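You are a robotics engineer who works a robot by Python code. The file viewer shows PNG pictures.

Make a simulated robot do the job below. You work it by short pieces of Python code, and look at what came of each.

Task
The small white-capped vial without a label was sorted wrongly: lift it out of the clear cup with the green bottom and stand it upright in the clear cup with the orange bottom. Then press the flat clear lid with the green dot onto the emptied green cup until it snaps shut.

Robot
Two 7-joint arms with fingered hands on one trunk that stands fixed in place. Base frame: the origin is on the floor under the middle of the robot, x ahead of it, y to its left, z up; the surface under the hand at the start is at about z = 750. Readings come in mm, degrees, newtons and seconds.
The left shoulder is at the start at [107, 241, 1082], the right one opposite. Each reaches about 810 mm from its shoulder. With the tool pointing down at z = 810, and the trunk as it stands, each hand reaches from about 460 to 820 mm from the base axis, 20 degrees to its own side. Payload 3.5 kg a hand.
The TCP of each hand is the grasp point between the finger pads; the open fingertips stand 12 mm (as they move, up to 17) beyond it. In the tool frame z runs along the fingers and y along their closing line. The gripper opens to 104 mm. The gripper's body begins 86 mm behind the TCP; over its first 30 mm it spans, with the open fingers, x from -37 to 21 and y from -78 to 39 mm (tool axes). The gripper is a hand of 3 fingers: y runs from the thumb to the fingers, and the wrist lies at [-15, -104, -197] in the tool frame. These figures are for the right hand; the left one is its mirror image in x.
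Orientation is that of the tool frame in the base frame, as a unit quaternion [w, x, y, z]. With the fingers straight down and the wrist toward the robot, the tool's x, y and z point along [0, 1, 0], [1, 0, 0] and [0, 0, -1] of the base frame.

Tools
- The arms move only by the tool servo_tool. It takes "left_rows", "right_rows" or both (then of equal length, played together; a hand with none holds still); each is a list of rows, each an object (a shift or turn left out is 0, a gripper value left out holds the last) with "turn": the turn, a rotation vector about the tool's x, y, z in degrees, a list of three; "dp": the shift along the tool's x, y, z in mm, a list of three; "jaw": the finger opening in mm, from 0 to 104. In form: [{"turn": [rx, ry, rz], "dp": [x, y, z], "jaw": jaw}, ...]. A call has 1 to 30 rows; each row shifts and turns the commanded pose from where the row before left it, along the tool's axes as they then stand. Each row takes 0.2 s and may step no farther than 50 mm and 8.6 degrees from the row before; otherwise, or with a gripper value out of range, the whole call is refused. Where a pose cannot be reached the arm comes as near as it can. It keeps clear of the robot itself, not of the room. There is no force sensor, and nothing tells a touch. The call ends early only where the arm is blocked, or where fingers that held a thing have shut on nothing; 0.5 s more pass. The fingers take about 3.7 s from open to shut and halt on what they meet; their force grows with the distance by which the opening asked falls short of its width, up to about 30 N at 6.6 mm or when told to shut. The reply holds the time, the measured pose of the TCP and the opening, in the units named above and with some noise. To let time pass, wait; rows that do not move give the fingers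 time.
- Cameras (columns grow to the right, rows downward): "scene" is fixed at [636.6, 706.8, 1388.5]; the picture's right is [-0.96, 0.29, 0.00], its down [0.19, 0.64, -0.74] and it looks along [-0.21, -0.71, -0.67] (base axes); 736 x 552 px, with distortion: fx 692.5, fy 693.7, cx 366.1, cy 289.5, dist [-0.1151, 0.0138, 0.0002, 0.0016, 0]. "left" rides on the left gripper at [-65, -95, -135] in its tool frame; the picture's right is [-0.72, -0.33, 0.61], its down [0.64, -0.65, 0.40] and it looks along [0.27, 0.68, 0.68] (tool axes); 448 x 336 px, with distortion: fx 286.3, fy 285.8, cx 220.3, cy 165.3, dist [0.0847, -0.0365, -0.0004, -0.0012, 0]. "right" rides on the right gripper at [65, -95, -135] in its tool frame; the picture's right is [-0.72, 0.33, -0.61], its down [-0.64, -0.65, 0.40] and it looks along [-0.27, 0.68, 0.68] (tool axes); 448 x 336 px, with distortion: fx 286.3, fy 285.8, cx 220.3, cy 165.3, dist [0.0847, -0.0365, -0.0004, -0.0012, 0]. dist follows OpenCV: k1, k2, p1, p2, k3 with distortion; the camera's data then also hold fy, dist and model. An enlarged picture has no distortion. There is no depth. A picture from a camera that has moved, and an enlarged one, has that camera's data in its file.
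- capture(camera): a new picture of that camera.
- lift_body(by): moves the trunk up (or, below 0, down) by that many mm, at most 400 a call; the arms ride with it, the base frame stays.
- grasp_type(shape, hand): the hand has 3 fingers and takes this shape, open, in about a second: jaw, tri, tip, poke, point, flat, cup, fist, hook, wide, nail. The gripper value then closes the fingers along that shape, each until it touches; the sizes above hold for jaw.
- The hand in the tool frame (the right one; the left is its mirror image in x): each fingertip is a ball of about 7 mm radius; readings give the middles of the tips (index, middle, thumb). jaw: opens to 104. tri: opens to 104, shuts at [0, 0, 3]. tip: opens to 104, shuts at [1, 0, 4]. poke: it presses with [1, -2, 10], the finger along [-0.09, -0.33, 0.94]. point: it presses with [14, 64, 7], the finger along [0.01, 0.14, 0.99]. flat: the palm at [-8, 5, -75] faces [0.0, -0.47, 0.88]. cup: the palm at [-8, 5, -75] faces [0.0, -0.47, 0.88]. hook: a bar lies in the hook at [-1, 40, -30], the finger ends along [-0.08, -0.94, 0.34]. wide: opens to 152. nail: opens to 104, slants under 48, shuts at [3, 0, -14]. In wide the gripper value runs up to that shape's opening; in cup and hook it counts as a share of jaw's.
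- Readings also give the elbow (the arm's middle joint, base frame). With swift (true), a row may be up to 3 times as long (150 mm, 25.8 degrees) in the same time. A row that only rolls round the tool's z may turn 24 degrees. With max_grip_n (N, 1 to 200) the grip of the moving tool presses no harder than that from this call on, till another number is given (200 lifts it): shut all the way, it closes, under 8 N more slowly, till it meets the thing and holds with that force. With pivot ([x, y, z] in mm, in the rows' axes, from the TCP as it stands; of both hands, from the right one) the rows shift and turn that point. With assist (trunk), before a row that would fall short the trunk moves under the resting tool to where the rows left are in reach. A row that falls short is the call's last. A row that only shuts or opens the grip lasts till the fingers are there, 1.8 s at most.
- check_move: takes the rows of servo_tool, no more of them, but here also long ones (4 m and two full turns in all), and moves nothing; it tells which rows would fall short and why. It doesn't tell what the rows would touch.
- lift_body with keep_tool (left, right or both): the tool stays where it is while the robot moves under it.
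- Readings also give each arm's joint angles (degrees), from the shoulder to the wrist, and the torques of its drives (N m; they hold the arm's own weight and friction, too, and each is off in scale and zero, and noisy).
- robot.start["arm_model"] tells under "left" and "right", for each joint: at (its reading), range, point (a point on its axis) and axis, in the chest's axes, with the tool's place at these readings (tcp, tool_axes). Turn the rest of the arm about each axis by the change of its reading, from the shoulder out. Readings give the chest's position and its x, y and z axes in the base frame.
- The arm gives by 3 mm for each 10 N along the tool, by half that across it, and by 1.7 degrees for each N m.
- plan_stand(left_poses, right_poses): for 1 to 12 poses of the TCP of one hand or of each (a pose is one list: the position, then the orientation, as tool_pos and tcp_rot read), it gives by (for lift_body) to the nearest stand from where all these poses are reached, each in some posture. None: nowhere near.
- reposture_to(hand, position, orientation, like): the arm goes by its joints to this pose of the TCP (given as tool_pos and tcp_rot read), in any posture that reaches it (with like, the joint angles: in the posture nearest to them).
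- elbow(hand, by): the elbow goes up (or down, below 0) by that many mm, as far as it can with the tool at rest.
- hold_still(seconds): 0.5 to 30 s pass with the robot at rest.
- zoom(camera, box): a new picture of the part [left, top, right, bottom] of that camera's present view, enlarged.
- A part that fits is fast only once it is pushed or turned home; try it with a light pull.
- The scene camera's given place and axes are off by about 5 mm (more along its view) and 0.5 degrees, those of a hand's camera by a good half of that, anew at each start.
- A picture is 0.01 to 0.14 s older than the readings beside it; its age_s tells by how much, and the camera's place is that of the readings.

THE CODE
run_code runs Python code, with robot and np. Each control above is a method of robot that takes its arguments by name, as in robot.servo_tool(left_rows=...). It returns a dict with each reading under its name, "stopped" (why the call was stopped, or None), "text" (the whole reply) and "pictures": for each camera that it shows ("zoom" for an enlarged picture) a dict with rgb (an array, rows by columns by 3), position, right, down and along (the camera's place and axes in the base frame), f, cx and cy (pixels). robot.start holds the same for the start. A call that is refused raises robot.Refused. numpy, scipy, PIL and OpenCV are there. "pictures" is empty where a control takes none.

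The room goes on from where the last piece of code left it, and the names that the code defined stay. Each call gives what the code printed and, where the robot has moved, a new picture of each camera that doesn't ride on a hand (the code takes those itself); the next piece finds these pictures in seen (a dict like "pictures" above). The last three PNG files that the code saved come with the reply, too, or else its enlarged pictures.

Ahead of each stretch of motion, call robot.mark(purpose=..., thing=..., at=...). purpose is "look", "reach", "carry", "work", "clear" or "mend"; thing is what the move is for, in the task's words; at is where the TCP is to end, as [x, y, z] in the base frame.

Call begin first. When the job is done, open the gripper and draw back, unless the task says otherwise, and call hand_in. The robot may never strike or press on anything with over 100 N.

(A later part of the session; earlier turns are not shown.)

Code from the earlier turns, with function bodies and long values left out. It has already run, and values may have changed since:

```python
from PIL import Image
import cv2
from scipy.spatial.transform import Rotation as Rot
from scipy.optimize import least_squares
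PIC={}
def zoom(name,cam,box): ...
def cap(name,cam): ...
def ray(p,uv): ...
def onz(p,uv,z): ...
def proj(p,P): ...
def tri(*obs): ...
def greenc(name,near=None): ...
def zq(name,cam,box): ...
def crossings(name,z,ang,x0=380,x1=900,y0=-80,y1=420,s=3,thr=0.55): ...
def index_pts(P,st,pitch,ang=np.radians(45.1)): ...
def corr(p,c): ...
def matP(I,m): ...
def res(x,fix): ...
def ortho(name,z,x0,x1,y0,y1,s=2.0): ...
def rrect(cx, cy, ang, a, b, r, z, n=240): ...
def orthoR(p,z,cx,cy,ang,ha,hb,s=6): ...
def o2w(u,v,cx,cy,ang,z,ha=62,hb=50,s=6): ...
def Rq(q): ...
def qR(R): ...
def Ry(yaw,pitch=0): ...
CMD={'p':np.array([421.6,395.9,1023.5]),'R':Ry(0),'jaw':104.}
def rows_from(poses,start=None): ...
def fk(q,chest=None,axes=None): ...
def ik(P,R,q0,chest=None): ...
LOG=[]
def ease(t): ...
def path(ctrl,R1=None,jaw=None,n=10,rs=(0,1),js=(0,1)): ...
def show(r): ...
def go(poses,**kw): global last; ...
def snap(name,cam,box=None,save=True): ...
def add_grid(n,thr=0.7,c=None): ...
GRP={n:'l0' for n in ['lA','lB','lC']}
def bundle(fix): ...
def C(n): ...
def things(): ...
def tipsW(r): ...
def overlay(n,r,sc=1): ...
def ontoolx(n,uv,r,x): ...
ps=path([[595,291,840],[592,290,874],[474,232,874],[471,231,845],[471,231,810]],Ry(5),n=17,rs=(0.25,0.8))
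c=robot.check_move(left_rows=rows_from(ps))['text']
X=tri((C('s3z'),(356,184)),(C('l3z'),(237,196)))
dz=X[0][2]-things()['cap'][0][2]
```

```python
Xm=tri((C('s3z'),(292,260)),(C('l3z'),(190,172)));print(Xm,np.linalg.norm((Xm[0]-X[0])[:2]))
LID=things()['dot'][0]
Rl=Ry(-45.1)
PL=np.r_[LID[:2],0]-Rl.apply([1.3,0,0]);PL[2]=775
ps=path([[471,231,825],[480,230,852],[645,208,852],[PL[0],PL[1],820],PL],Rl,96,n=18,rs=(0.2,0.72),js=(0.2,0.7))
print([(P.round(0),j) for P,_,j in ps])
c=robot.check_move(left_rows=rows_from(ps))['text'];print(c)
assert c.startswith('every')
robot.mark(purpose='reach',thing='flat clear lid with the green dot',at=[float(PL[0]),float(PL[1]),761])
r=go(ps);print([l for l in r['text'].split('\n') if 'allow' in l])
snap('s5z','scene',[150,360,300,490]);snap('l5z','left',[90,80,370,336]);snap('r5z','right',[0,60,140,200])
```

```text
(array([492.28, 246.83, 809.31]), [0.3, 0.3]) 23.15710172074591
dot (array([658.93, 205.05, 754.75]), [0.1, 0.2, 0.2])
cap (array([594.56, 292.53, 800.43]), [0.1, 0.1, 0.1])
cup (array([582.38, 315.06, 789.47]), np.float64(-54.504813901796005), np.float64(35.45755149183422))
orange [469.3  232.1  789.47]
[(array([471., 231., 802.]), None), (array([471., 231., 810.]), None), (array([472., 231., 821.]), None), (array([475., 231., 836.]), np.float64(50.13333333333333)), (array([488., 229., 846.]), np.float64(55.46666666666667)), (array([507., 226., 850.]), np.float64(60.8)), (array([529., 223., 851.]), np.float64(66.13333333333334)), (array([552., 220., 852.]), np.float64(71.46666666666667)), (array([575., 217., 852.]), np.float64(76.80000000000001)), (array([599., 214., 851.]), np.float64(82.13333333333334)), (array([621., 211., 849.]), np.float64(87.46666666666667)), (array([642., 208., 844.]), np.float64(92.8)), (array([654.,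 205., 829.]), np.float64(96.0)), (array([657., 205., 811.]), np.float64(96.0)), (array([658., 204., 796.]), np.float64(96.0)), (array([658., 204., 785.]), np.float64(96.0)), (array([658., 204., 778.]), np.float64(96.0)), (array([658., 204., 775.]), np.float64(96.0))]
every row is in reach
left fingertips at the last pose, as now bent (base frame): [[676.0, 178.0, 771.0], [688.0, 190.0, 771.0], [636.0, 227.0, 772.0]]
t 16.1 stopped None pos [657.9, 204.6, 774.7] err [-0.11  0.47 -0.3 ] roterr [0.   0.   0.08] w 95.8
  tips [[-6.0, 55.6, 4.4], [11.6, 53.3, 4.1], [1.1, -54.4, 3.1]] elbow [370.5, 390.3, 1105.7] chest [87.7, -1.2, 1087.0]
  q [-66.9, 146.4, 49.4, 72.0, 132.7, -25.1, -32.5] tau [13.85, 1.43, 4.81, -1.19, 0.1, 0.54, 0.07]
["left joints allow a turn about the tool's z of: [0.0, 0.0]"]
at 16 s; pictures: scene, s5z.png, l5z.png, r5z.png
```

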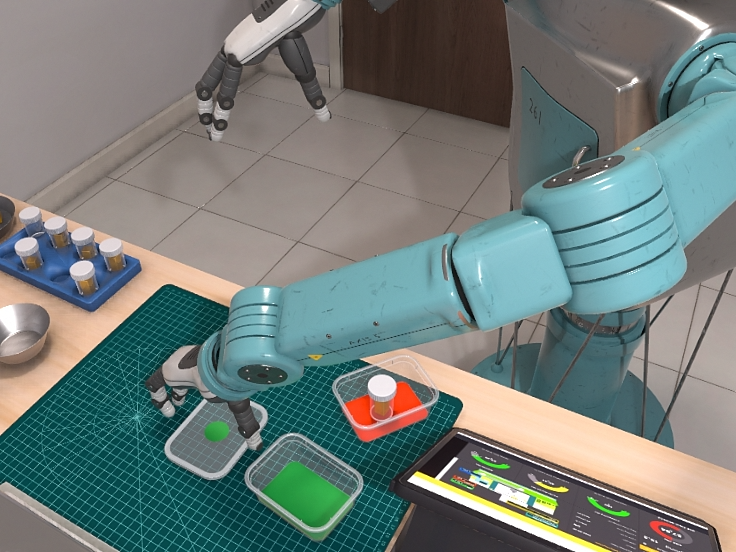

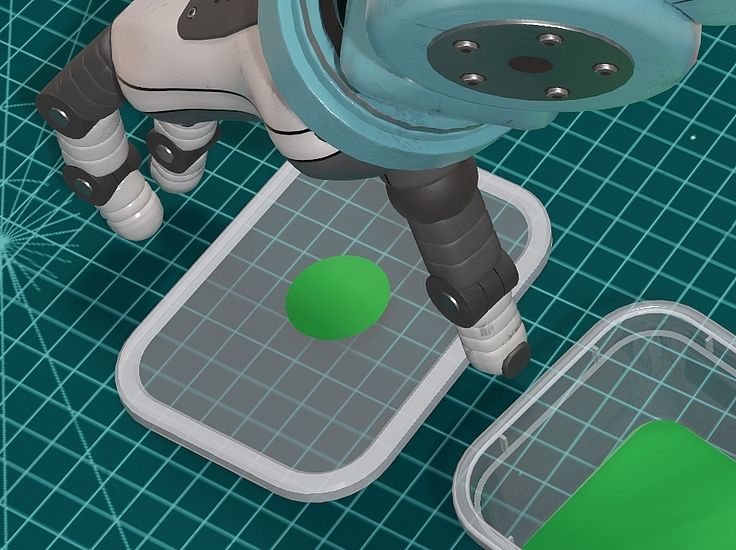

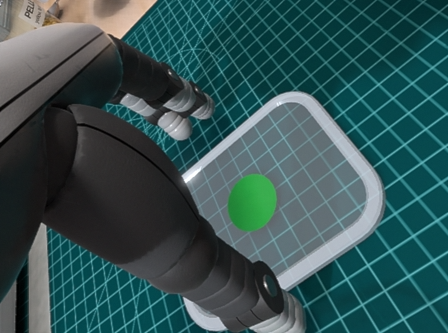

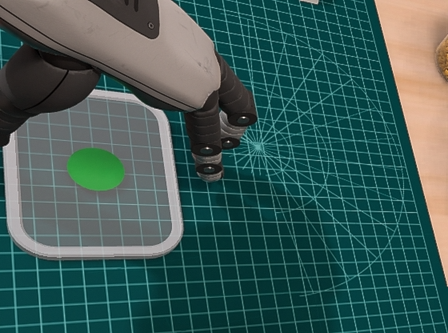

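```python
W=[([PL[0],PL[1],768],-45.1),([PL[0],PL[1],762],-45.1),([PL[0],PL[1],758],-45.1),([PL[0],PL[1],820],-45.1),([582,315,820],35.5),([582,315,795],35.5)]
print(robot.check_move(left_rows=rows_from([(P,Ry(y),None) for P,y in W]))['text'])
for n,b in [('l5A',[170,20,330,140]),('l5B',[290,80,448,200]),('l5C',[290,200,448,320])]:
    snap(n,'left',b,False);GRP[n]='l5';add_grid(n)
GRP['l5z']='l5'
for n,b in [('r5A',[60,50,170,160]),('r5B',[0,150,190,285])]:
    snap(n,'right',b,False);GRP[n]='r5';add_grid(n)
GRP['r5z']='r5'
MAT,CC,GG=bundle(1);TH=things()
Image.fromarray(overlay('s5z',last,1.5)).save('o1.png');Image.fromarray(np.hstack([overlay('l5z',last,2)[:660],overlay('r5z',last,2)[:660]])).save('o2.png')
print(tipsW(last))
```

```text
left hand would fall short: row 1, 2, 3 (row 1: joint 1, 2 at its end (1 is at the shoulder); short by 4.0 mm and 0.0 degrees; another posture of the arm reaches the last pose; with assist the robot looks for a place from which the rows are in reach)
left fingertips at the last pose, as now bent (base frame): [[631.0, 342.0, 791.0], [620.0, 356.0, 791.0], [537.0, 284.0, 792.0]]
l5A 186 185 phase mm [-0.96  3.55]
l5B 55 55 phase mm [-0.44  1.89]
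l5C 19 19 phase mm [-0.88  0.94]
r5A 275 262 phase mm [ 0.47 -0.35]
r5B 301 301 phase mm [ 0.29 -0.44]
126.67053034003014 [750.35 156.07 750.86  45.1   10.    10.  ] [0.68 0.77 1.45 0.1  0.   0.  ]
[[-0.12 -4.02  7.19  0.29  0.27  0.19]
 [-1.54 -0.86  3.2   0.03  0.21 -0.18]
 [-1.78 -0.09  0.45 -0.1  -0.06  0.1 ]
 [ 0.58 -0.57 -0.48  0.03  0.04 -0.  ]
 [ 0.39  0.68  1.09 -0.04  0.08 -0.08]
 [-0.03  0.4   0.48  0.02  0.03  0.01]
 [-1.12 -0.6  -0.95  0.   -0.   -0.04]
 [-0.17 -0.04 -0.1  -0.03 -0.01  0.03]
 [-0.03  0.03  0.12 -0.03 -0.03  0.04]]
dot (array([658.39, 205.42, 754.71]), [0.1, 0.2, 0.2])
cap (array([594.04, 292.93, 800.4 ]), [0.1, 0.1, 0.1])
cup (array([581.86, 315.46, 789.43]), np.float64(-54.52173936915256), np.float64(35.44335414278431))
orange [468.77 232.54 789.43]
[[692.83 160.93 770.3 ]
 [703.7  174.97 770.6 ]
 [620.34 243.96 771.6 ]]
at 16 s; pictures: scene, o1.png, o2.png
```

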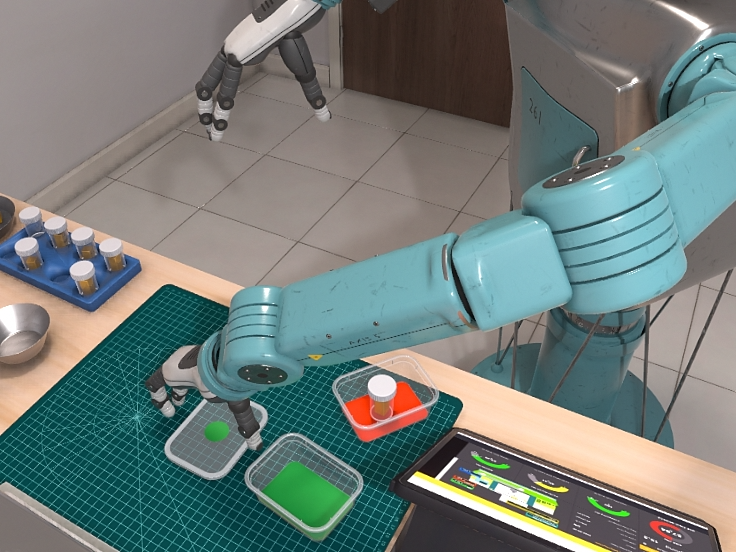

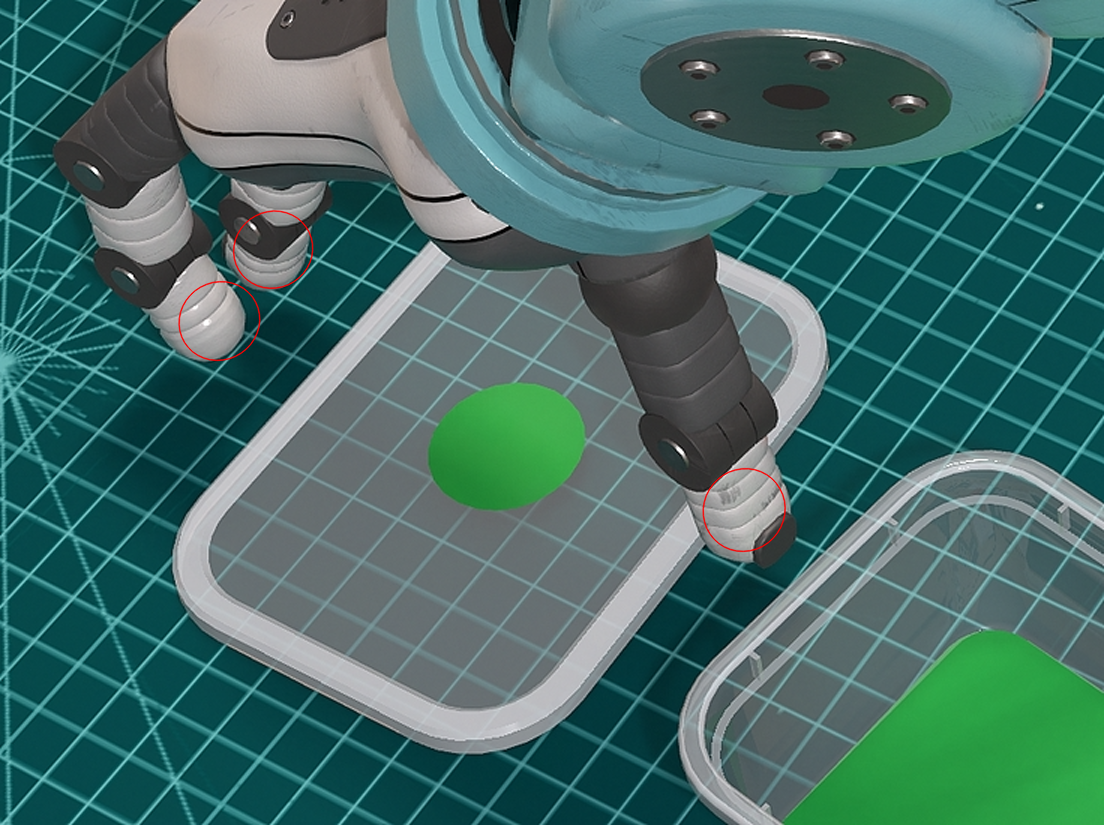

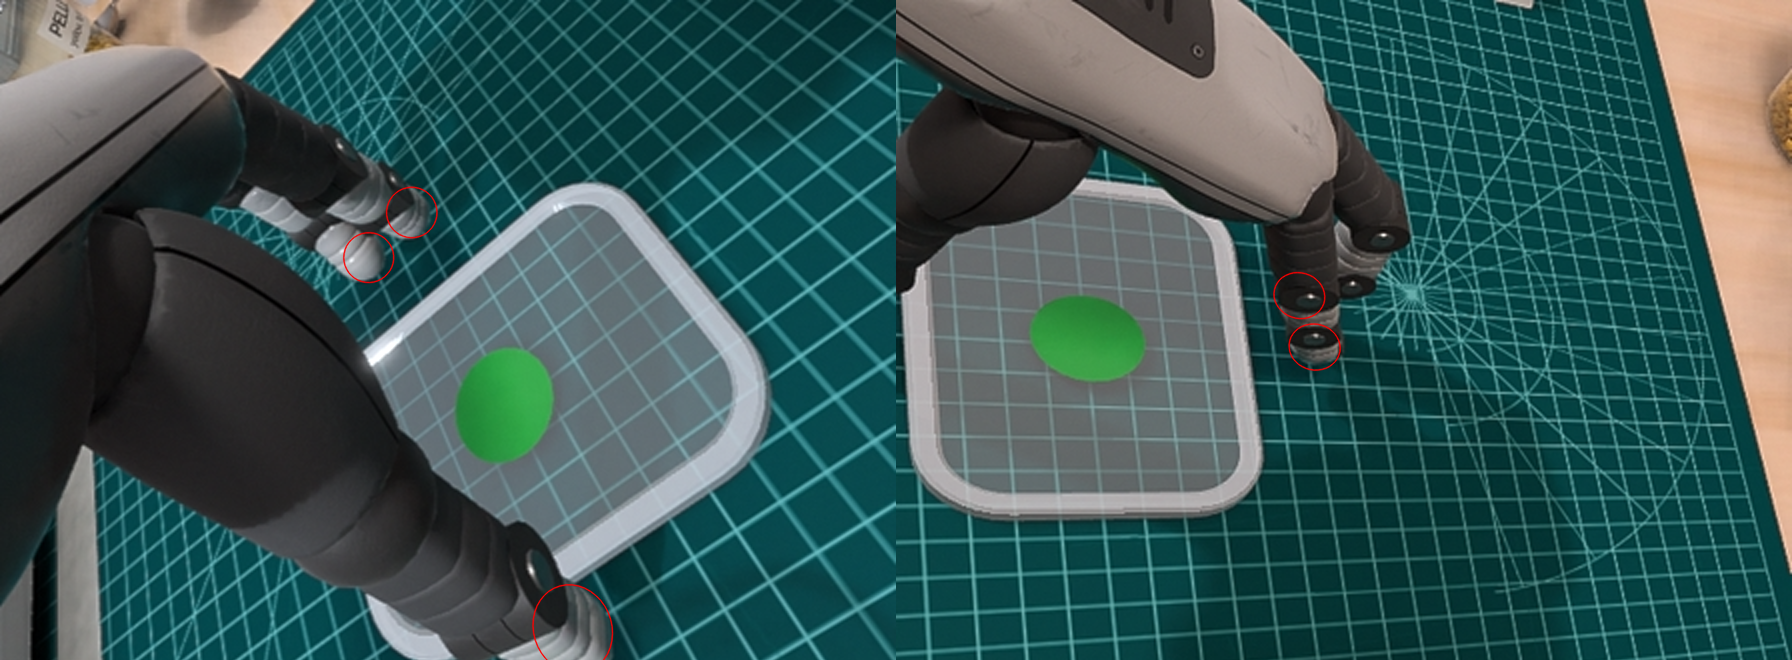

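```python
robot.mark(purpose='reach',thing='flat clear lid with the green dot',at=[float(PL[0]),float(PL[1]),761])
r=robot.lift_body(by=-100,keep_tool='left');last=r;LOG.append(r);show(r);print(r['text'])
print(robot.check_move(left_rows=rows_from([(P,Ry(y),None) for P,y in W]))['text'])
print(robot.check_move(left_rows=[{'dp':[0,0,0]}])['text']);print(tipsW(last))
snap('s6z','scene',[150,360,300,490]);snap('l6z','left',[90,80,370,336])
```

```text
t 18.4 stopped None pos [659.3, 204.7, 776.2] err [1.29 0.57 1.2 ] roterr [0.   0.   0.08] w 95.8
  tips [[-6.0, 55.6, 4.4], [11.6, 53.3, 4.1], [1.3, -55.9, 3.0]] elbow [370.5, 418.2, 1087.8] chest [132.4, 0.1, 986.3]
  q [-37.6, 140.8, 40.8, 91.0, 128.9, -27.5, -19.5] tau [11.67, 3.26, 5.37, -2.18, 0.17, 0.49, -0.04]
time: 18.4
left_tool_pos: [659.3, 204.7, 776.2]
left_tcp_rot: [0.0, 0.924, 0.381, 0.0]
left_width: 95.8
left_shape: jaw
left_fingertips: [[-6.0, 55.6, 4.4], [11.6, 53.3, 4.1], [1.3, -55.9, 3.0]]
left_joint angles: [-37.6, 140.8, 40.8, 91.0, 128.9, -27.5, -19.5]
left_joint torques: [11.67, 3.26, 5.37, -2.18, 0.17, 0.49, -0.04]
left_elbow: [370.5, 418.2, 1087.8]
right_tool_pos: [537.2, 30.1, 931.0]
right_tcp_rot: [0.0, 0.707, 0.707, 0.002]
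right_width: 103.6
right_shape: jaw
right_fingertips: [[6.2, 57.4, 3.5], [-10.6, 59.0, 4.1], [-0.1, -58.8, 2.3]]
right_joint angles: [133.0, 9.7, -83.6, 102.5, -104.3, 96.8, -88.9]
right_joint torques: [10.29, 0.73, 5.81, -3.7, -0.39, 0.21, -0.23]
right_elbow: [431.6, -260.3, 1090.9]
trunk travel left (down, up): [-80.0, 674.0]
chest position: [132.4, 0.1, 986.3]
chest axes: [[0.9307, 0.0, -0.3658], [0.0, 1.0, 0.0], [0.3658, 0.0, 0.9307]]
every row is in reach
left fingertips at the last pose, as now bent (base frame): [[631.0, 343.0, 792.0], [619.0, 357.0, 792.0], [536.0, 284.0, 793.0]]
every row is in reach
left fingertips at the last pose, as now bent (base frame): [[693.0, 162.0, 772.0], [705.0, 175.0, 772.0], [620.0, 246.0, 773.0]]
[[694.23 161.03 771.8 ]
 [705.1  175.07 772.1 ]
 [620.82 245.27 773.2 ]]
at 18 s; pictures: scene, s6z.png, l6z.png
```

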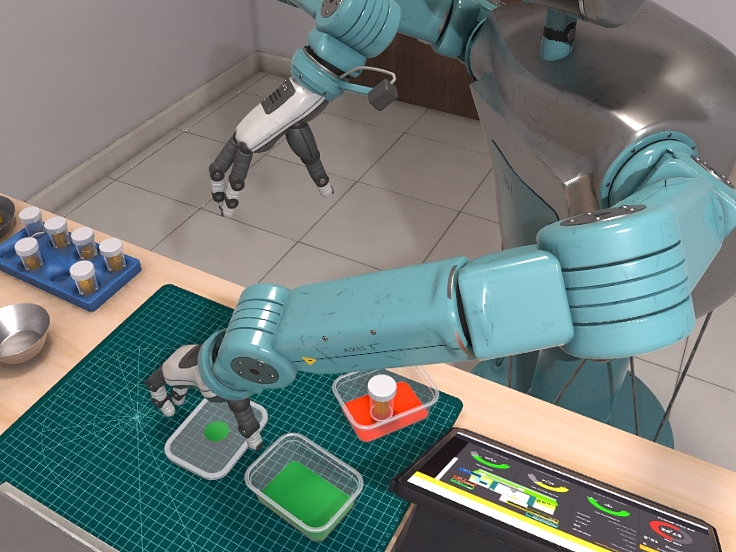

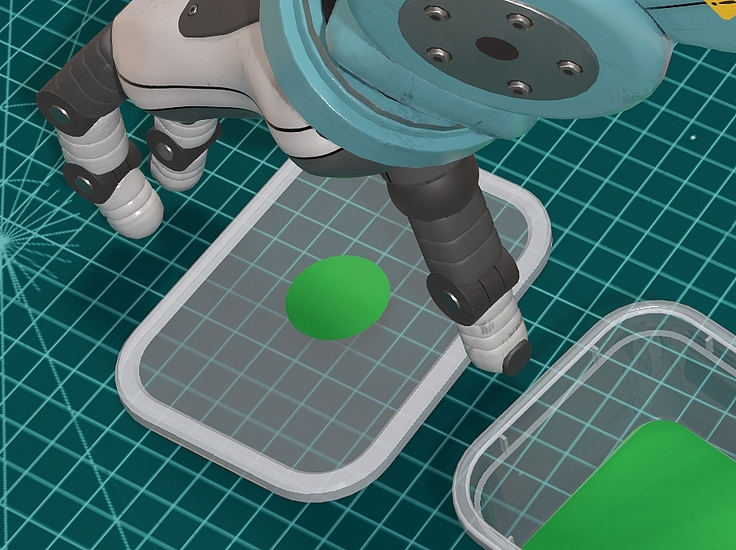

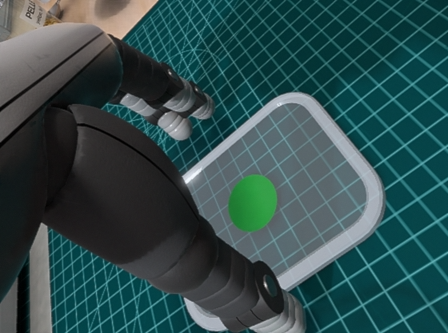

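```python
def gridobs(n,c,thr=0.7):
    p=corr(n,c)
    P=crossings(p,MAT[2],np.radians(MAT[3]),thr=thr)
    if len(P)<8: return None
    a=np.radians(MAT[3]);Rm=np.array([[np.cos(a),np.sin(a)],[-np.sin(a),np.cos(a)]])
    Q=(P[:,:2]-MAT[:2])@Rm.T/MAT[4:6]
    ph=np.angle(np.exp(2j*np.pi*Q).mean(0))/2/np.pi
    I=np.round(Q-ph);m=np.linalg.norm(Q-ph-I,axis=1)<0.2
    H,_=cv2.findHomography(P[m,:2],I[m],cv2.RANSAC,0.05);Q2=cv2.perspectiveTransform(P[None,:,:2].copy(),H)[0]
    I=np.round(Q2);m=np.linalg.norm(Q2-I,axis=1)<0.04
    return (n,I[m],proj(p,P[m]))
def pnp(obs,c0):
    s=least_squares(lambda c:np.concatenate([(proj(corr(n,c),matP(I,MAT))-uv).ravel() for n,I,uv in obs]),c0,loss='soft_l1')
    return s.x,np.sqrt(np.mean(s.fun**2))
def camT(p): return p['position'],np.array([p['right'],p['down'],p['along']]).T
cmds={'l0':([421.6,395.9,1023.5],0,'lA'),'l1':([594,293.5,845],20,'l1A'),'l3':([471,231,810],5,'l3A'),'l5':(PL,-45.1,'l5A')}
HE=[]
for g,(P,y,n) in cmds.items():
    o,M=camT(C(n));R=Ry(y);HE.append(np.r_[R.inv().apply(o-P),np.degrees(Rot.from_matrix(R.as_matrix().T@M).as_rotvec())]);print(g,HE[-1])
HEm=np.mean(HE,0)
def truepose(tag,boxes=([170,20,330,140],[290,80,448,200],[290,200,448,320])):
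    obs=[]
    for i,b in enumerate(boxes):
        n=f'{tag}_{i}';snap(n,'left',list(b),False);GRP[n]=tag;o=gridobs(n,CC['left'])
        if o: obs.append(o)
    c,e=pnp(obs,CC['left']);GG[tag]=c-CC['left']
    o,M=camT(corr(obs[0][0],c));R=Rot.from_matrix(M)*Rot.from_rotvec(np.radians(HEm[3:])).inv();P=o-R.apply(HEm[:3])
    print(tag,'true',P,'minus cmd',P-CMD['p'],'rot',np.degrees((CMD['R'].inv()*R).as_rotvec()),'rms',round(e,2),[len(o[1]) for o in obs])
    return P,R
TP6=truepose('l6');GRP['l6z']='l6'
PIC['s_fr']['cam']='scene'
rr={'left_tool_pos':robot.start['right_tool_pos'],'left_tcp_rot':robot.start['right_tcp_rot'],'left_fingertips':[[6,59,3],[-11,59,4],[0,-60,2]]}
Image.fromarray(overlay('s_fr',rr,2)).save('o1.png')
snap('s6t','scene',[235,420,280,460]);snap('r6','right')
```

```text
l0 [ -63.6   -90.3  -133.73  -38.53  -47.99 -134.6 ]
l1 [ -64.51  -89.69 -133.07  -38.45  -47.7  -134.43]
l3 [ -63.93  -89.47 -133.65  -38.75  -47.73 -134.63]
l5 [ -61.28  -91.97 -134.5   -38.44  -48.15 -134.42]
l6 true [658.25 206.01 776.67] minus cmd [0.24 1.87 1.67] rot [-0.2  -0.03  0.09] rms 0.26 [184, 57, 20]
at 18 s; pictures: o1.png, s6t.png, r6.png
```

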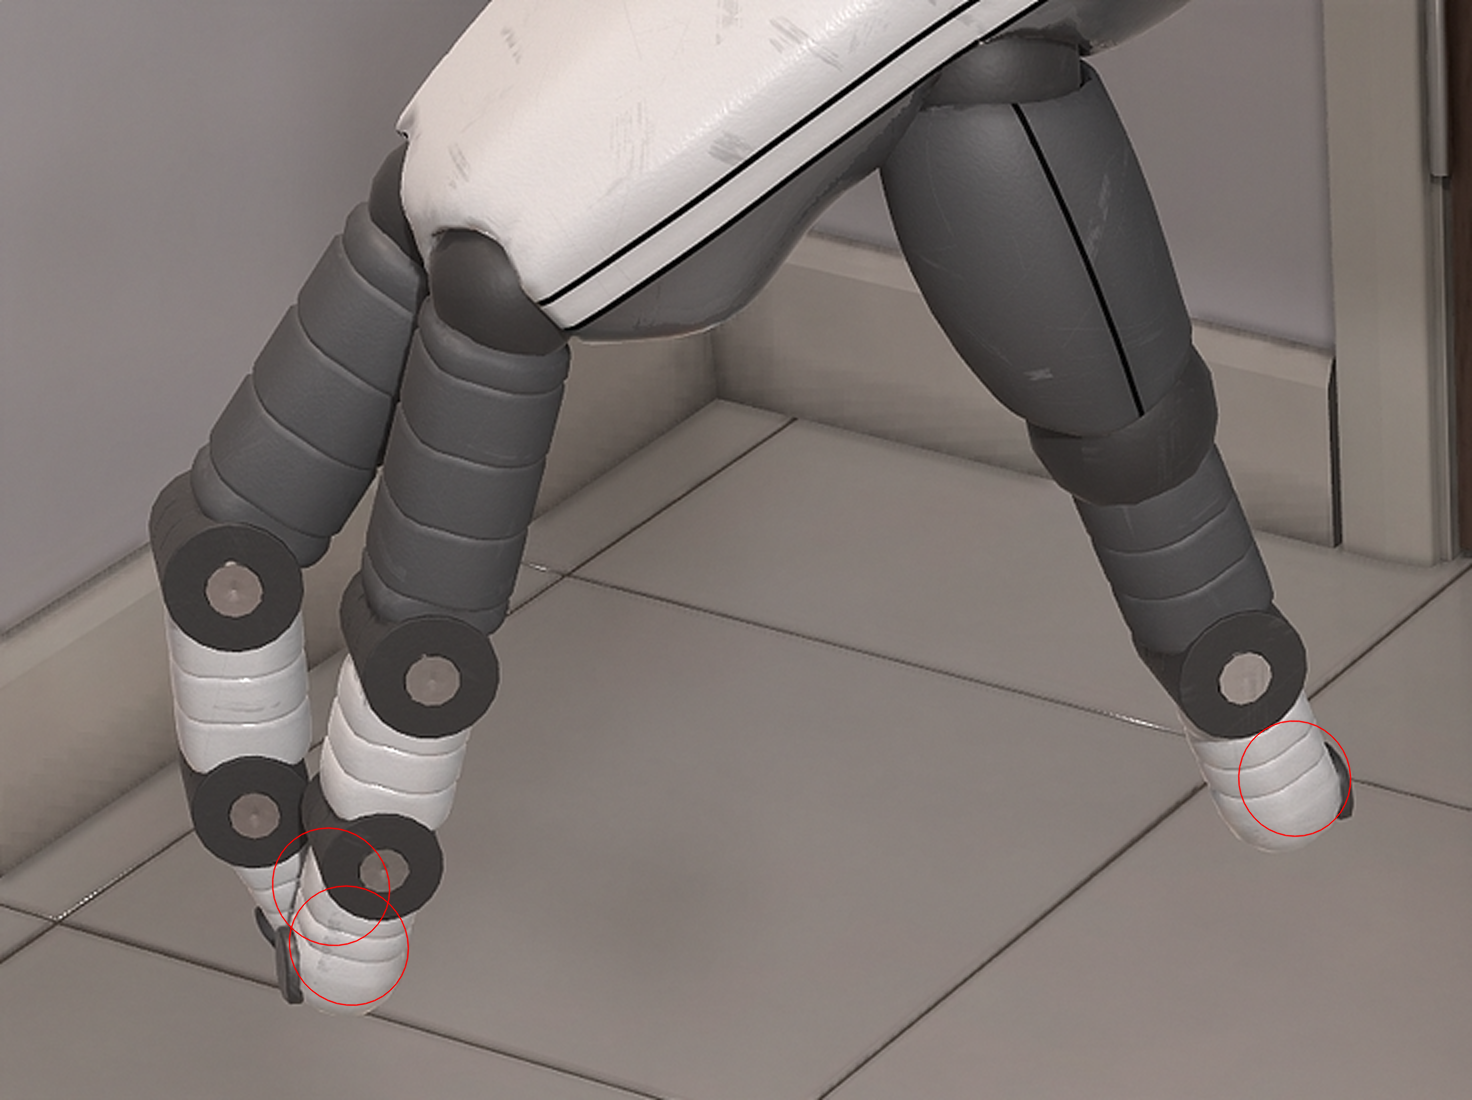

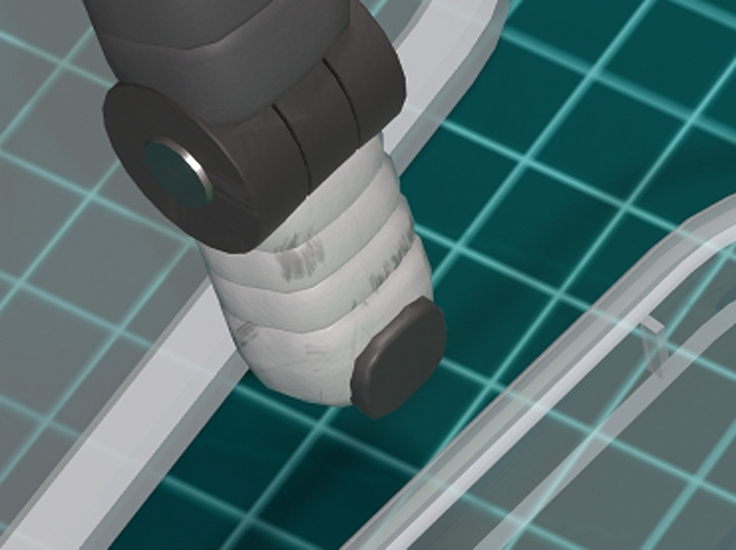

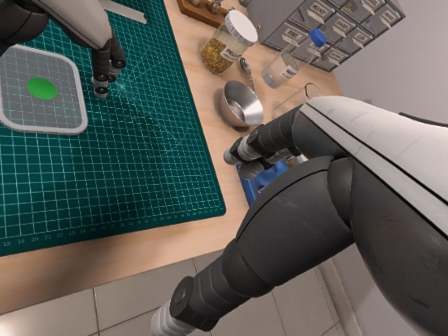

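```python
robot.mark(purpose='reach',thing='flat clear lid with the green dot',at=[float(PL[0]),float(PL[1]),760.3])
r=go(path([[PL[0]-0.5,PL[1],760.3]],jaw=89,n=5,js=(0,0.4)))
TP7=truepose('l7')
snap('s7z','scene',[165,380,285,480]);snap('l7z','left',[90,80,370,336]);GRP['l7z']='l7';snap('r7z','right',[0,40,140,145])
```

```text
t 19.9 stopped None pos [659.4, 204.5, 762.3] err [1.89 0.37 2.  ] roterr [-0.41  0.08  0.13] w 88.5
  tips [[-6.3, 49.6, 4.3], [10.7, 50.5, 4.0], [-0.4, -50.0, 3.5]] elbow [373.3, 424.4, 1069.8] chest [132.1, 0.1, 986.5]
  q [-41.5, 139.1, 44.6, 91.0, 122.6, -27.8, -16.2] tau [10.96, 2.3, 4.11, -0.89, 0.01, 0.2, 0.01]
l7 true [658.32 205.72 763.1 ] minus cmd [0.81 1.59 2.8 ] rot [-0.42  0.01  0.12] rms 0.26 [175, 47, 19]
at 20 s; pictures: scene, s7z.png, l7z.png, r7z.png
```

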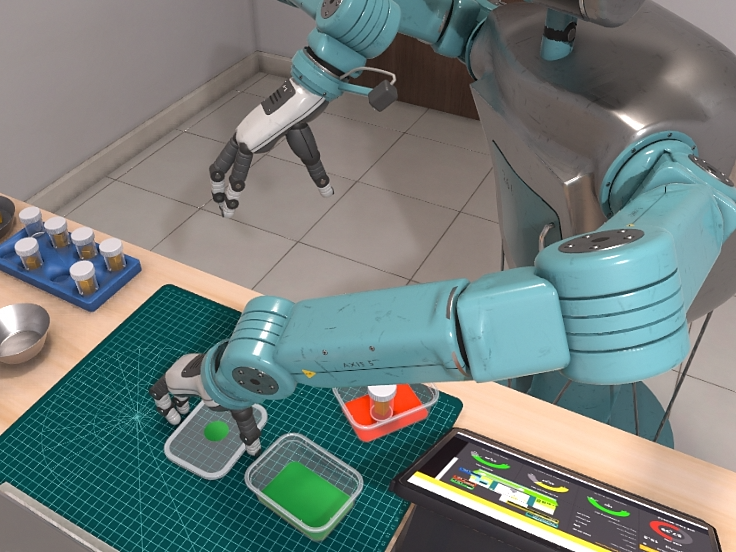

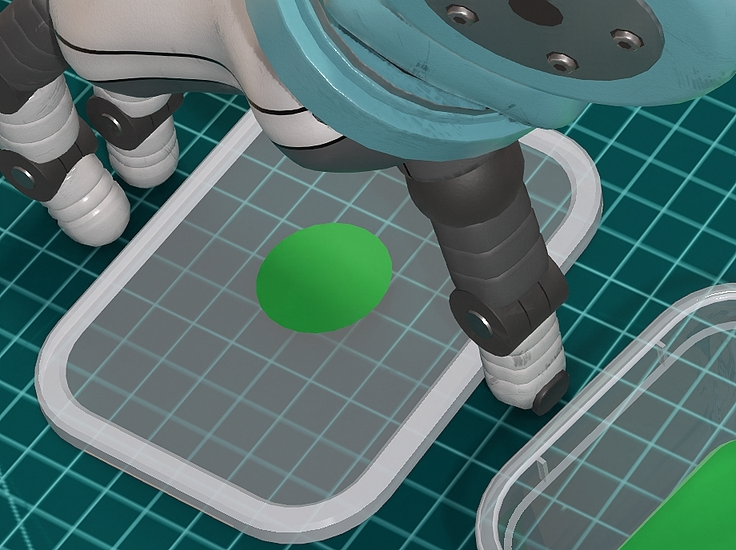

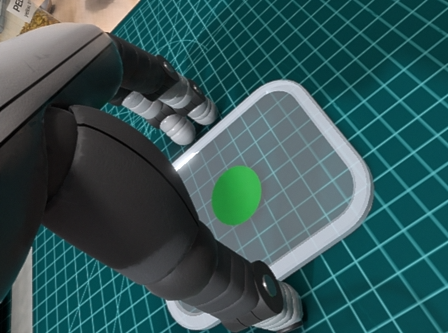

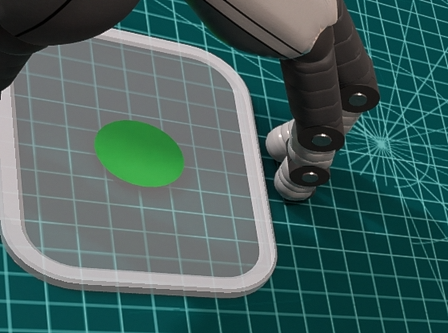

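```python
r=go([(CMD['p'],CMD['R'],74)],max_grip_n=7)
TP8=truepose('l8')
snap('s8z','scene',[165,380,285,480]);snap('l8z','left',[90,80,370,336]);GRP['l8z']='l8';snap('r8z','right',[0,40,140,145])
print(greenc('s7z',(324,277)),greenc('s8z',(324,277)))
```

```text
t 20.7 stopped None pos [659.6, 204.2, 762.7] err [2.09 0.07 2.4 ] roterr [-0.41  0.08  0.23] w 87.7
  tips [[-6.2, 47.4, 4.1], [10.8, 47.2, 3.8], [-0.5, -47.0, 3.6]] elbow [373.3, 424.4, 1069.8] chest [132.2, 0.0, 986.5]
  q [-41.5, 139.1, 44.6, 90.9, 122.7, -27.9, -16.3] tau [10.38, 3.08, 4.0, -1.14, 0.03, 0.0, 0.01]
l8 true [658.59 205.43 763.61] minus cmd [1.09 1.3  3.31] rot [-0.44  0.01  0.13] rms 0.27 [177, 48, 19]
((323.6361389160156, 277.4631042480469), (105.27352905273438, 137.80223083496094), 71.57650756835938) ((319.60552978515625, 275.55364990234375), (105.19160461425781, 137.54624938964844), 71.4925308227539)
at 21 s; pictures: scene, s8z.png, l8z.png, r8z.png
```

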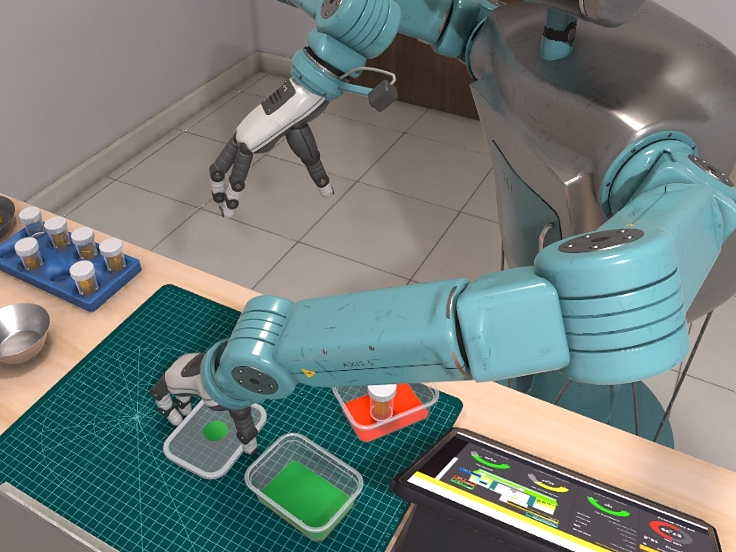

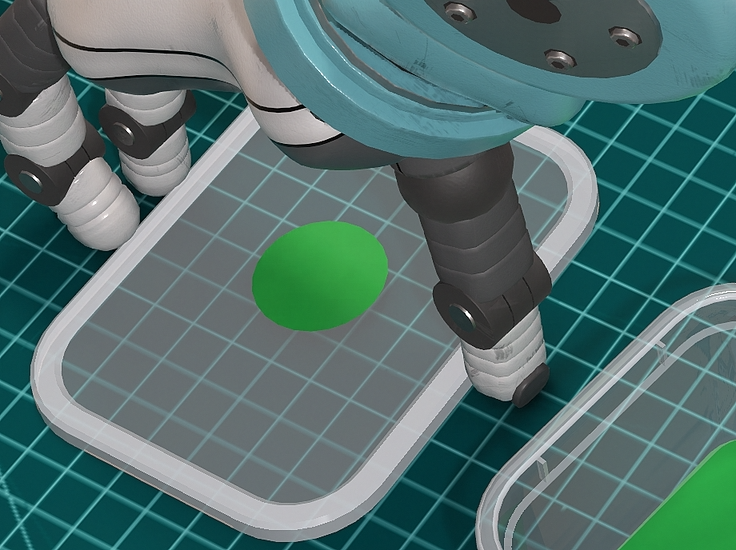

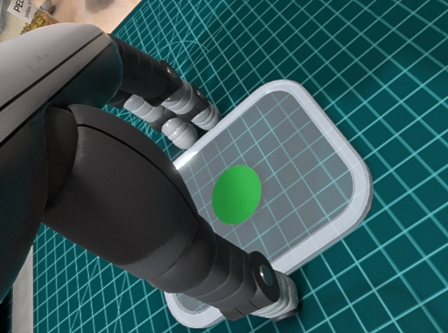

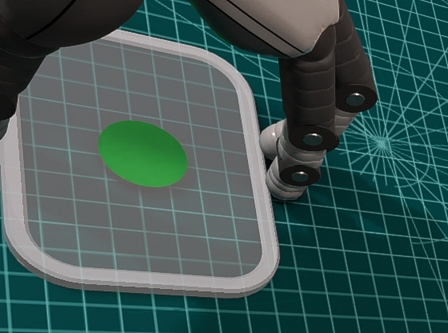

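```python
robot.mark(purpose='carry',thing='flat clear lid with the green dot',at=[582,315,799])
r=go(path([CMD['p']+[0,0,18]],n=5))
snap('s9z','scene',[165,375,285,475]);snap('l9z','left',[90,80,370,336]);snap('r9z','right',[0,40,140,145])
print(greenc('l8z',(236,194)),greenc('l9z',(236,194)))
```

```text
t 22.2 stopped stopped in row 5 (left hand): the held thing left the tool; the commanded pose is now the measured one pos [659.1, 206.0, 779.8] err [1.59 1.87 1.5 ] roterr [-0.11 -0.04 -0.02] w 73.6
  tips [[-5.7, 44.0, 4.7], [10.5, 43.1, 4.3], [0.0, -43.0, 3.7]] elbow [371.6, 423.3, 1073.7] chest [132.4, 0.1, 986.4]
  q [-39.8, 138.8, 45.3, 90.8, 123.4, -30.4, -16.3] tau [12.75, 2.31, 5.03, -1.26, 0.07, 0.55, 0.08]
((236.1895751953125, 194.1983642578125), (46.09159469604492, 59.74819564819336), 21.03973960876465) ((255.04794311523438, 194.3446044921875), (45.31777572631836, 55.58677673339844), 19.381898880004883)
at 22 s; pictures: scene, s9z.png, l9z.png, r9z.png
```

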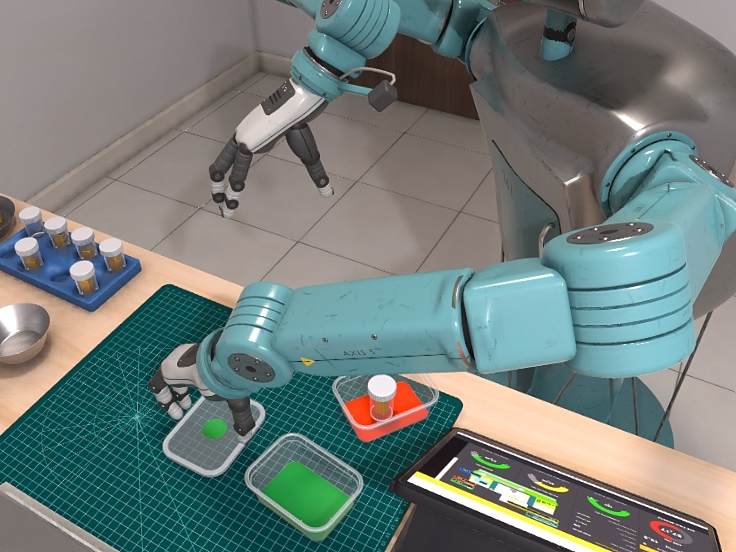

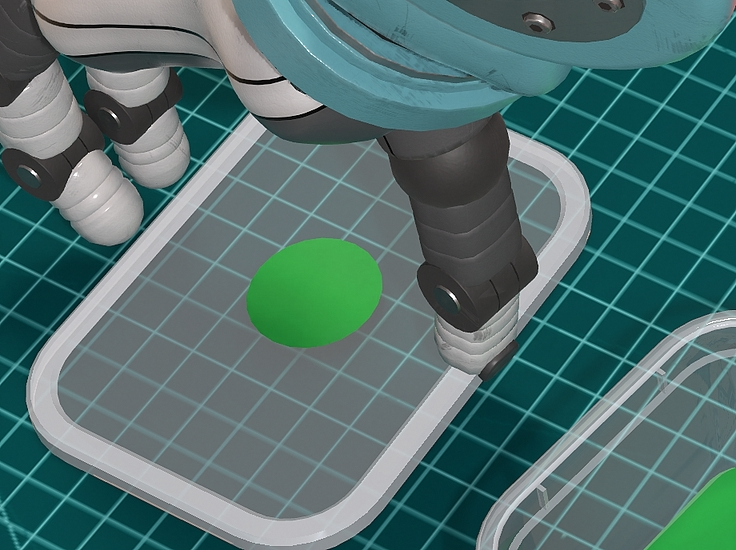

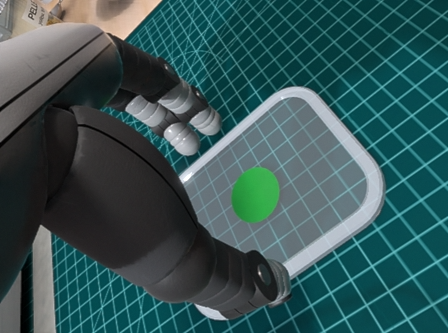

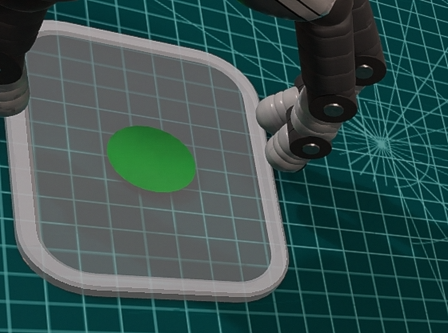

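```python
obs=[]
for n,b in [('r9A',[60,20,170,130]),('r9B',[0,135,160,255]),('r9C',[90,100,220,220])]:
    snap(n,'right',b,False);GRP[n]='r9';obs.append(gridobs(n,CC['right']))
c,e=pnp(obs,CC['right']);GG['r9']=c-CC['right'];print(GG['r9'],e)
for n in ['r7z','r8z','r9z']: GRP[n]='r9'
TP9=truepose('l9');GRP['l9z']='l9'
print(tri((C('s9z'),greenc('s9z',(314,292))[0]),(C('r9z'),greenc('r9z',(150,158))[0]),(C('l9z'),greenc('l9z',(255,194))[0])))
print(tri((C('s8z'),greenc('s8z',(314,292))[0]),(C('r8z'),greenc('r8z',(150,158))[0]),(C('l8z'),greenc('l8z',(255,194))[0])))
def crop(n,b,s): return cv2.resize(PIC[n]['rgb'][b[1]:b[3],b[0]:b[2]],None,fx=s,fy=s,interpolation=cv2.INTER_CUBIC)
Image.fromarray(np.hstack([crop('s8z',(0,70,210,280),3),crop('r8z',(245,110,350,215),6),crop('l8z',(130,60,235,165),6)])).save('o.png')
snap('s9f','scene',[135,360,225,428]);snap('r9f','right',[70,45,140,105]);GRP['r9f']='r9'
```

```text
[ 1.79 -0.85 -1.32  0.   -0.09 -0.01] 0.11410497119852117
l9 true [658.9 206.3 779.1] minus cmd [1.39 2.17 0.8 ] rot [-0.14 -0.09  0.12] rms 0.26 [185, 52, 20]
(array([660.21, 201.24, 754.64]), [0.2, 0.1, 0.1])
(array([659.54, 204.31, 754.66]), [0.2, 0.1, 0.2])
at 22 s; pictures: o.png, s9f.png, r9f.png
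```

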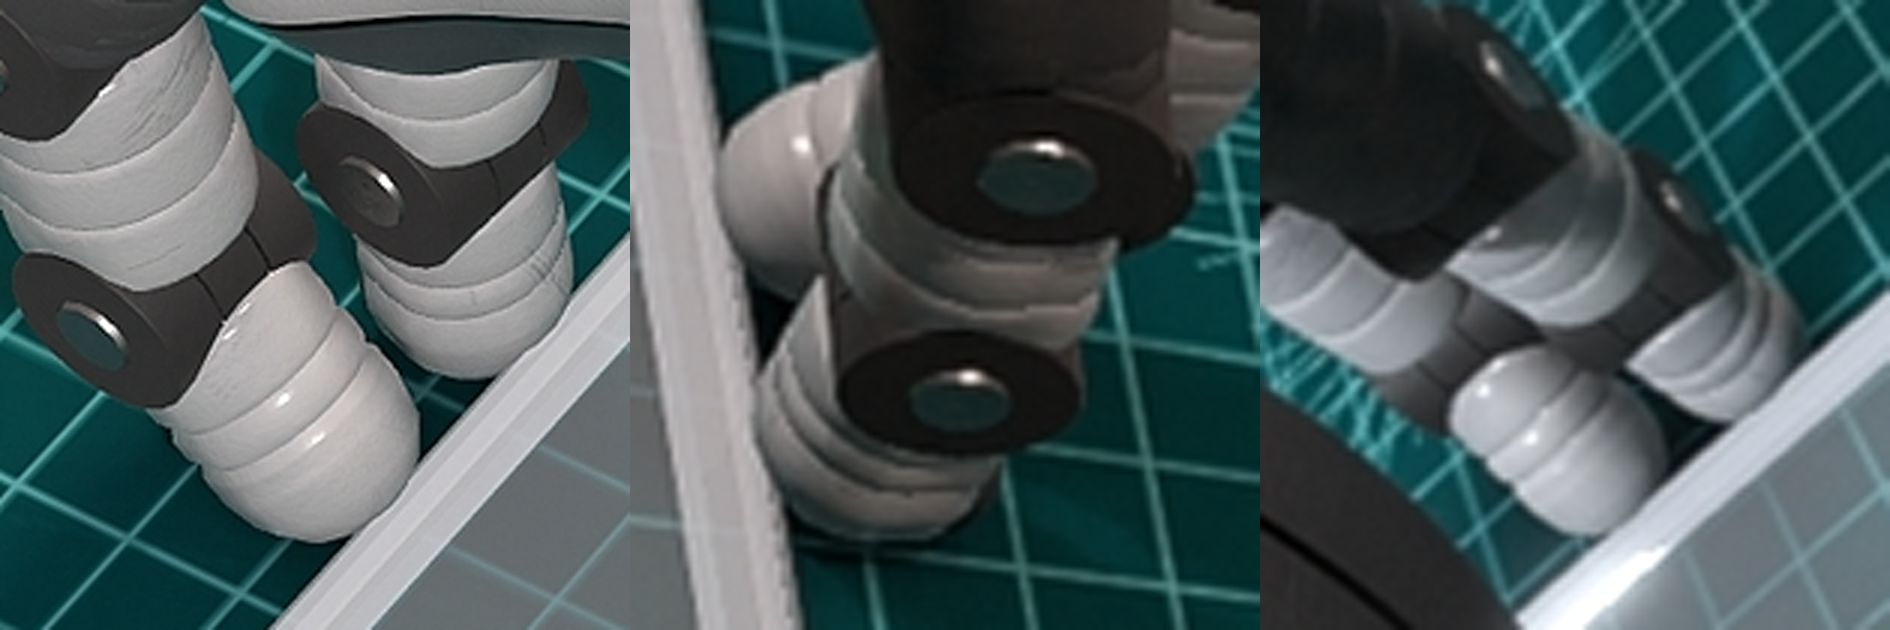

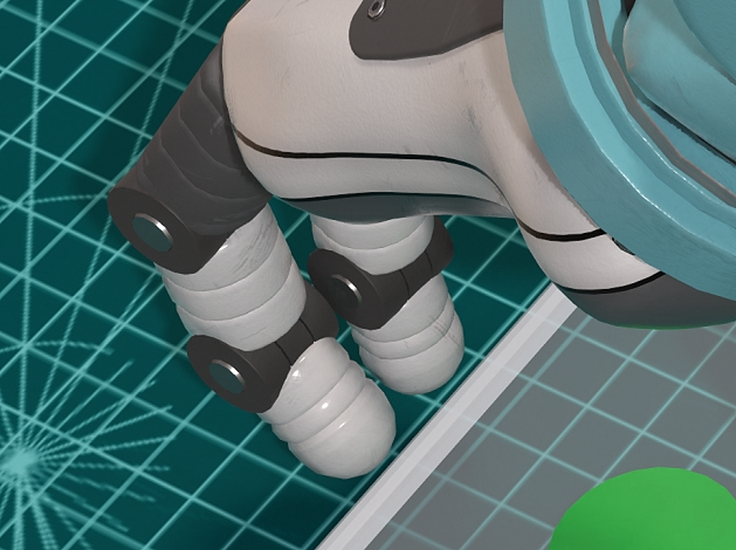

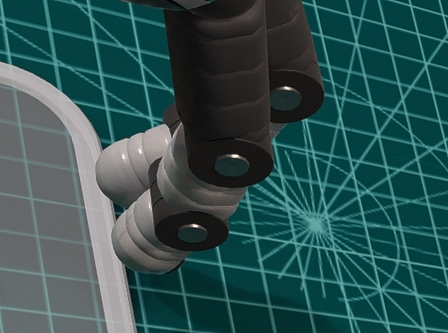

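```python
def un(pts,off,s,xo=0): return [((u-xo+0.5)/s-0.5+off[0],(v+0.5)/s-0.5+off[1]) for u,v in pts]
def fitball(obs,x0,r=None):
    RS=[ray(C(n),uv) for n,pts in obs for uv in pts]
    def f(x): return [np.linalg.norm(np.cross(x[:3]-o,d))-(x[3] if r is None else r) for o,d in RS]
    s=least_squares(f,np.r_[x0,7]);return s.x,np.round(np.sqrt(np.mean(s.fun**2)),2)
mid=[('s8z',un([(420,440),(412,480),(385,510),(350,535),(310,542),(270,533),(230,510),(405,390)],(0,70),3)),('r8z',un([(730,130),(718,180),(728,230),(755,272),(800,298)],(245,110),6,630)),('l8z',un([(1545,520),(1590,535),(1630,520),(1660,480),(1665,440),(1645,405)],(130,60),6,1260))]
idx=[('s8z',un([(385,335),(420,365),(470,379),(510,370),(560,320),(572,280)],(0,70),3)),('r8z',un([(765,450),(795,500),(850,535),(900,538),(950,520)],(245,110),6,630)),('l8z',un([(1690,410),(1730,420),(1800,340)],(130,60),6,1260))]
L8=np.array([659.54,204.31,754.66])
for o in (mid,idx):
    b,e=fitball(o,[695,172,758]);print(b,e,'bottom over mat',b[2]-b[3]-MAT[2],'in lid frame',Rl.inv().apply(b[:3]-L8))
def showtri(a,b):
    X,e=tri(a,b);print(Rl.inv().apply(X-L8),e)
showtri((C('r8z'),un([(959,397)],(245,110),6,630)[0]),(C('l8z'),un([(1683,212)],(130,60),6,1260)[0]))
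showtri((C('r8z'),un([(1037,177)],(245,110),6,630)[0]),(C('l8z'),un([(1510,75)],(130,60),6,1260)[0]))
def onx(n,uv,x,O=L8):
    o,d=ray(C(n),uv);o=Rl.inv().apply(o-O);d=Rl.inv().apply(d);return o+d*(x-o[0])/d[0]
print('mid DIP',onx('s8z',un([(88,338)],(0,70),3)[0],18.5))
Image.fromarray(np.hstack([crop('s8z',(400,230,610,440),3),crop('s7z',(400,230,610,440),3),crop('l8z',(215,228,320,333),6)])).save('o.png')
```

```text
[700.8  179.08 759.27   7.09] 0.22 bottom over mat 1.326679986981162 in lid frame [11.42 46.99 -4.61]
[689.02 166.92 758.05   6.96] 0.27 bottom over mat 0.2298014430754165 in lid frame [-5.51 47.3  -3.39]
[-13.73  46.72 -19.18] [0.1, 0.1]
[-16.18  42.88 -44.47] [0.1, 0.1]
mid DIP [ 18.5   57.73 -17.24]
at 22 s; pictures: o.png
```

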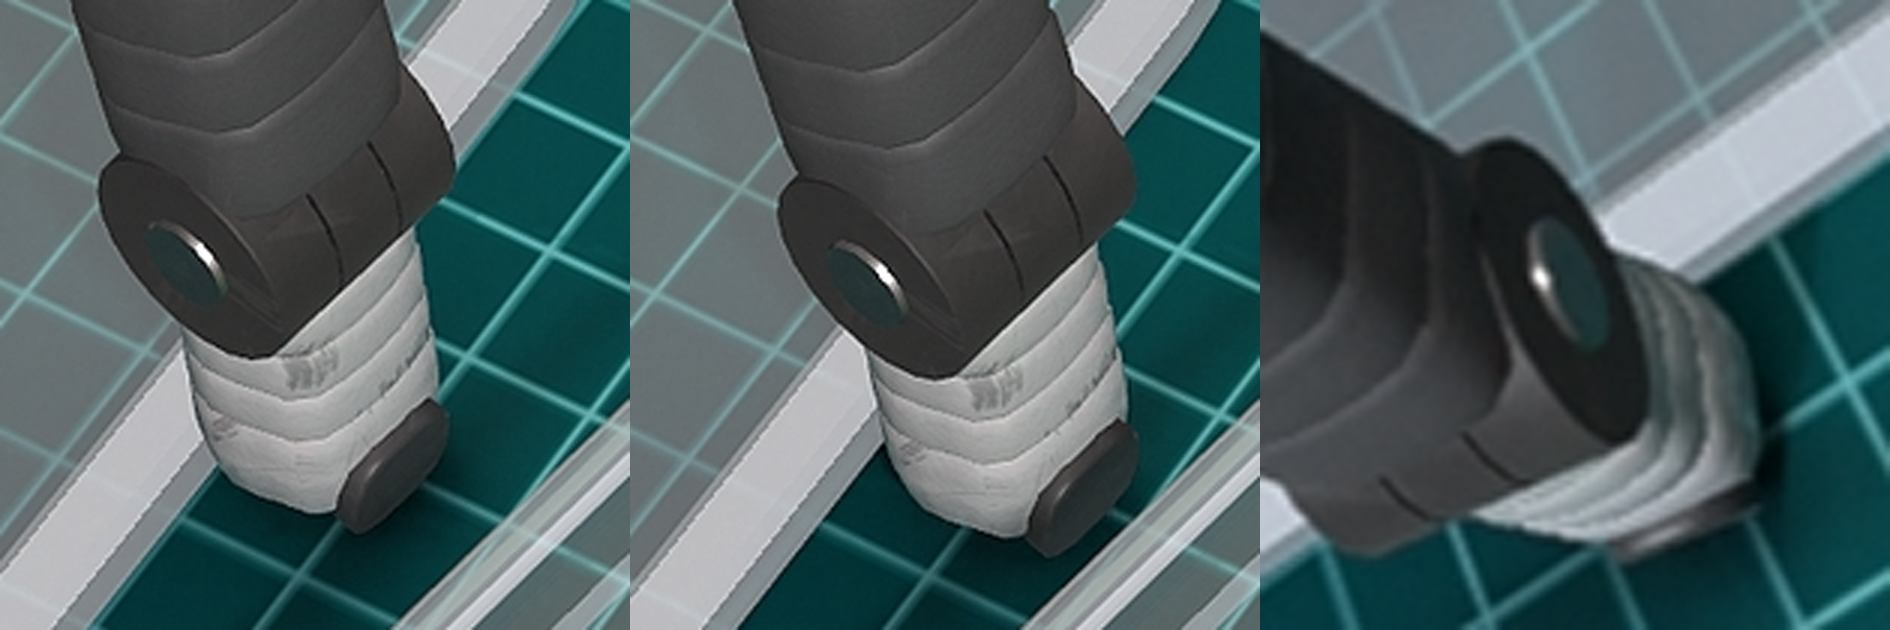

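```python
th=[('s8z',un([(198,420),(212,460),(240,487),(285,507),(320,513),(440,375)],(400,230),3)),('l8z',un([(1715,295),(1745,340),(1757,400),(1757,460)],(215,228),6,1260))]
for rr_ in (None,7.5,8):
    b,e=fitball(th,[626,238,759],rr_);print('thumb',b,e,b[2]-(rr_ or b[3])-MAT[2],Rl.inv().apply(b[:3]-L8))
A=np.hstack([crop('s7z',(0,70,210,280),3),crop('r7z',(245,110,350,215),6),crop('l7z',(130,60,235,165),6)])
B=np.hstack([crop('s9z',(0,70,210,280),3),crop('r9z',(245,80,350,185),6),crop('l9z',(130,60,235,165),6)])
Image.fromarray(A).save('o1.png');Image.fromarray(B).save('o2.png')
```

```text
thumb [626.31 238.61 758.46   8.24] 0.14 -0.6501725477277205 [  0.67 -47.75  -3.8 ]
thumb [626.48 238.27 756.57   7.  ] 0.38 -1.7966418792459535 [  0.55 -47.4   -1.91]
thumb [626.36 238.51 757.83   7.  ] 0.18 -1.0325700691270185 [  0.64 -47.65  -3.17]
at 22 s; pictures: o1.png, o2.png
```

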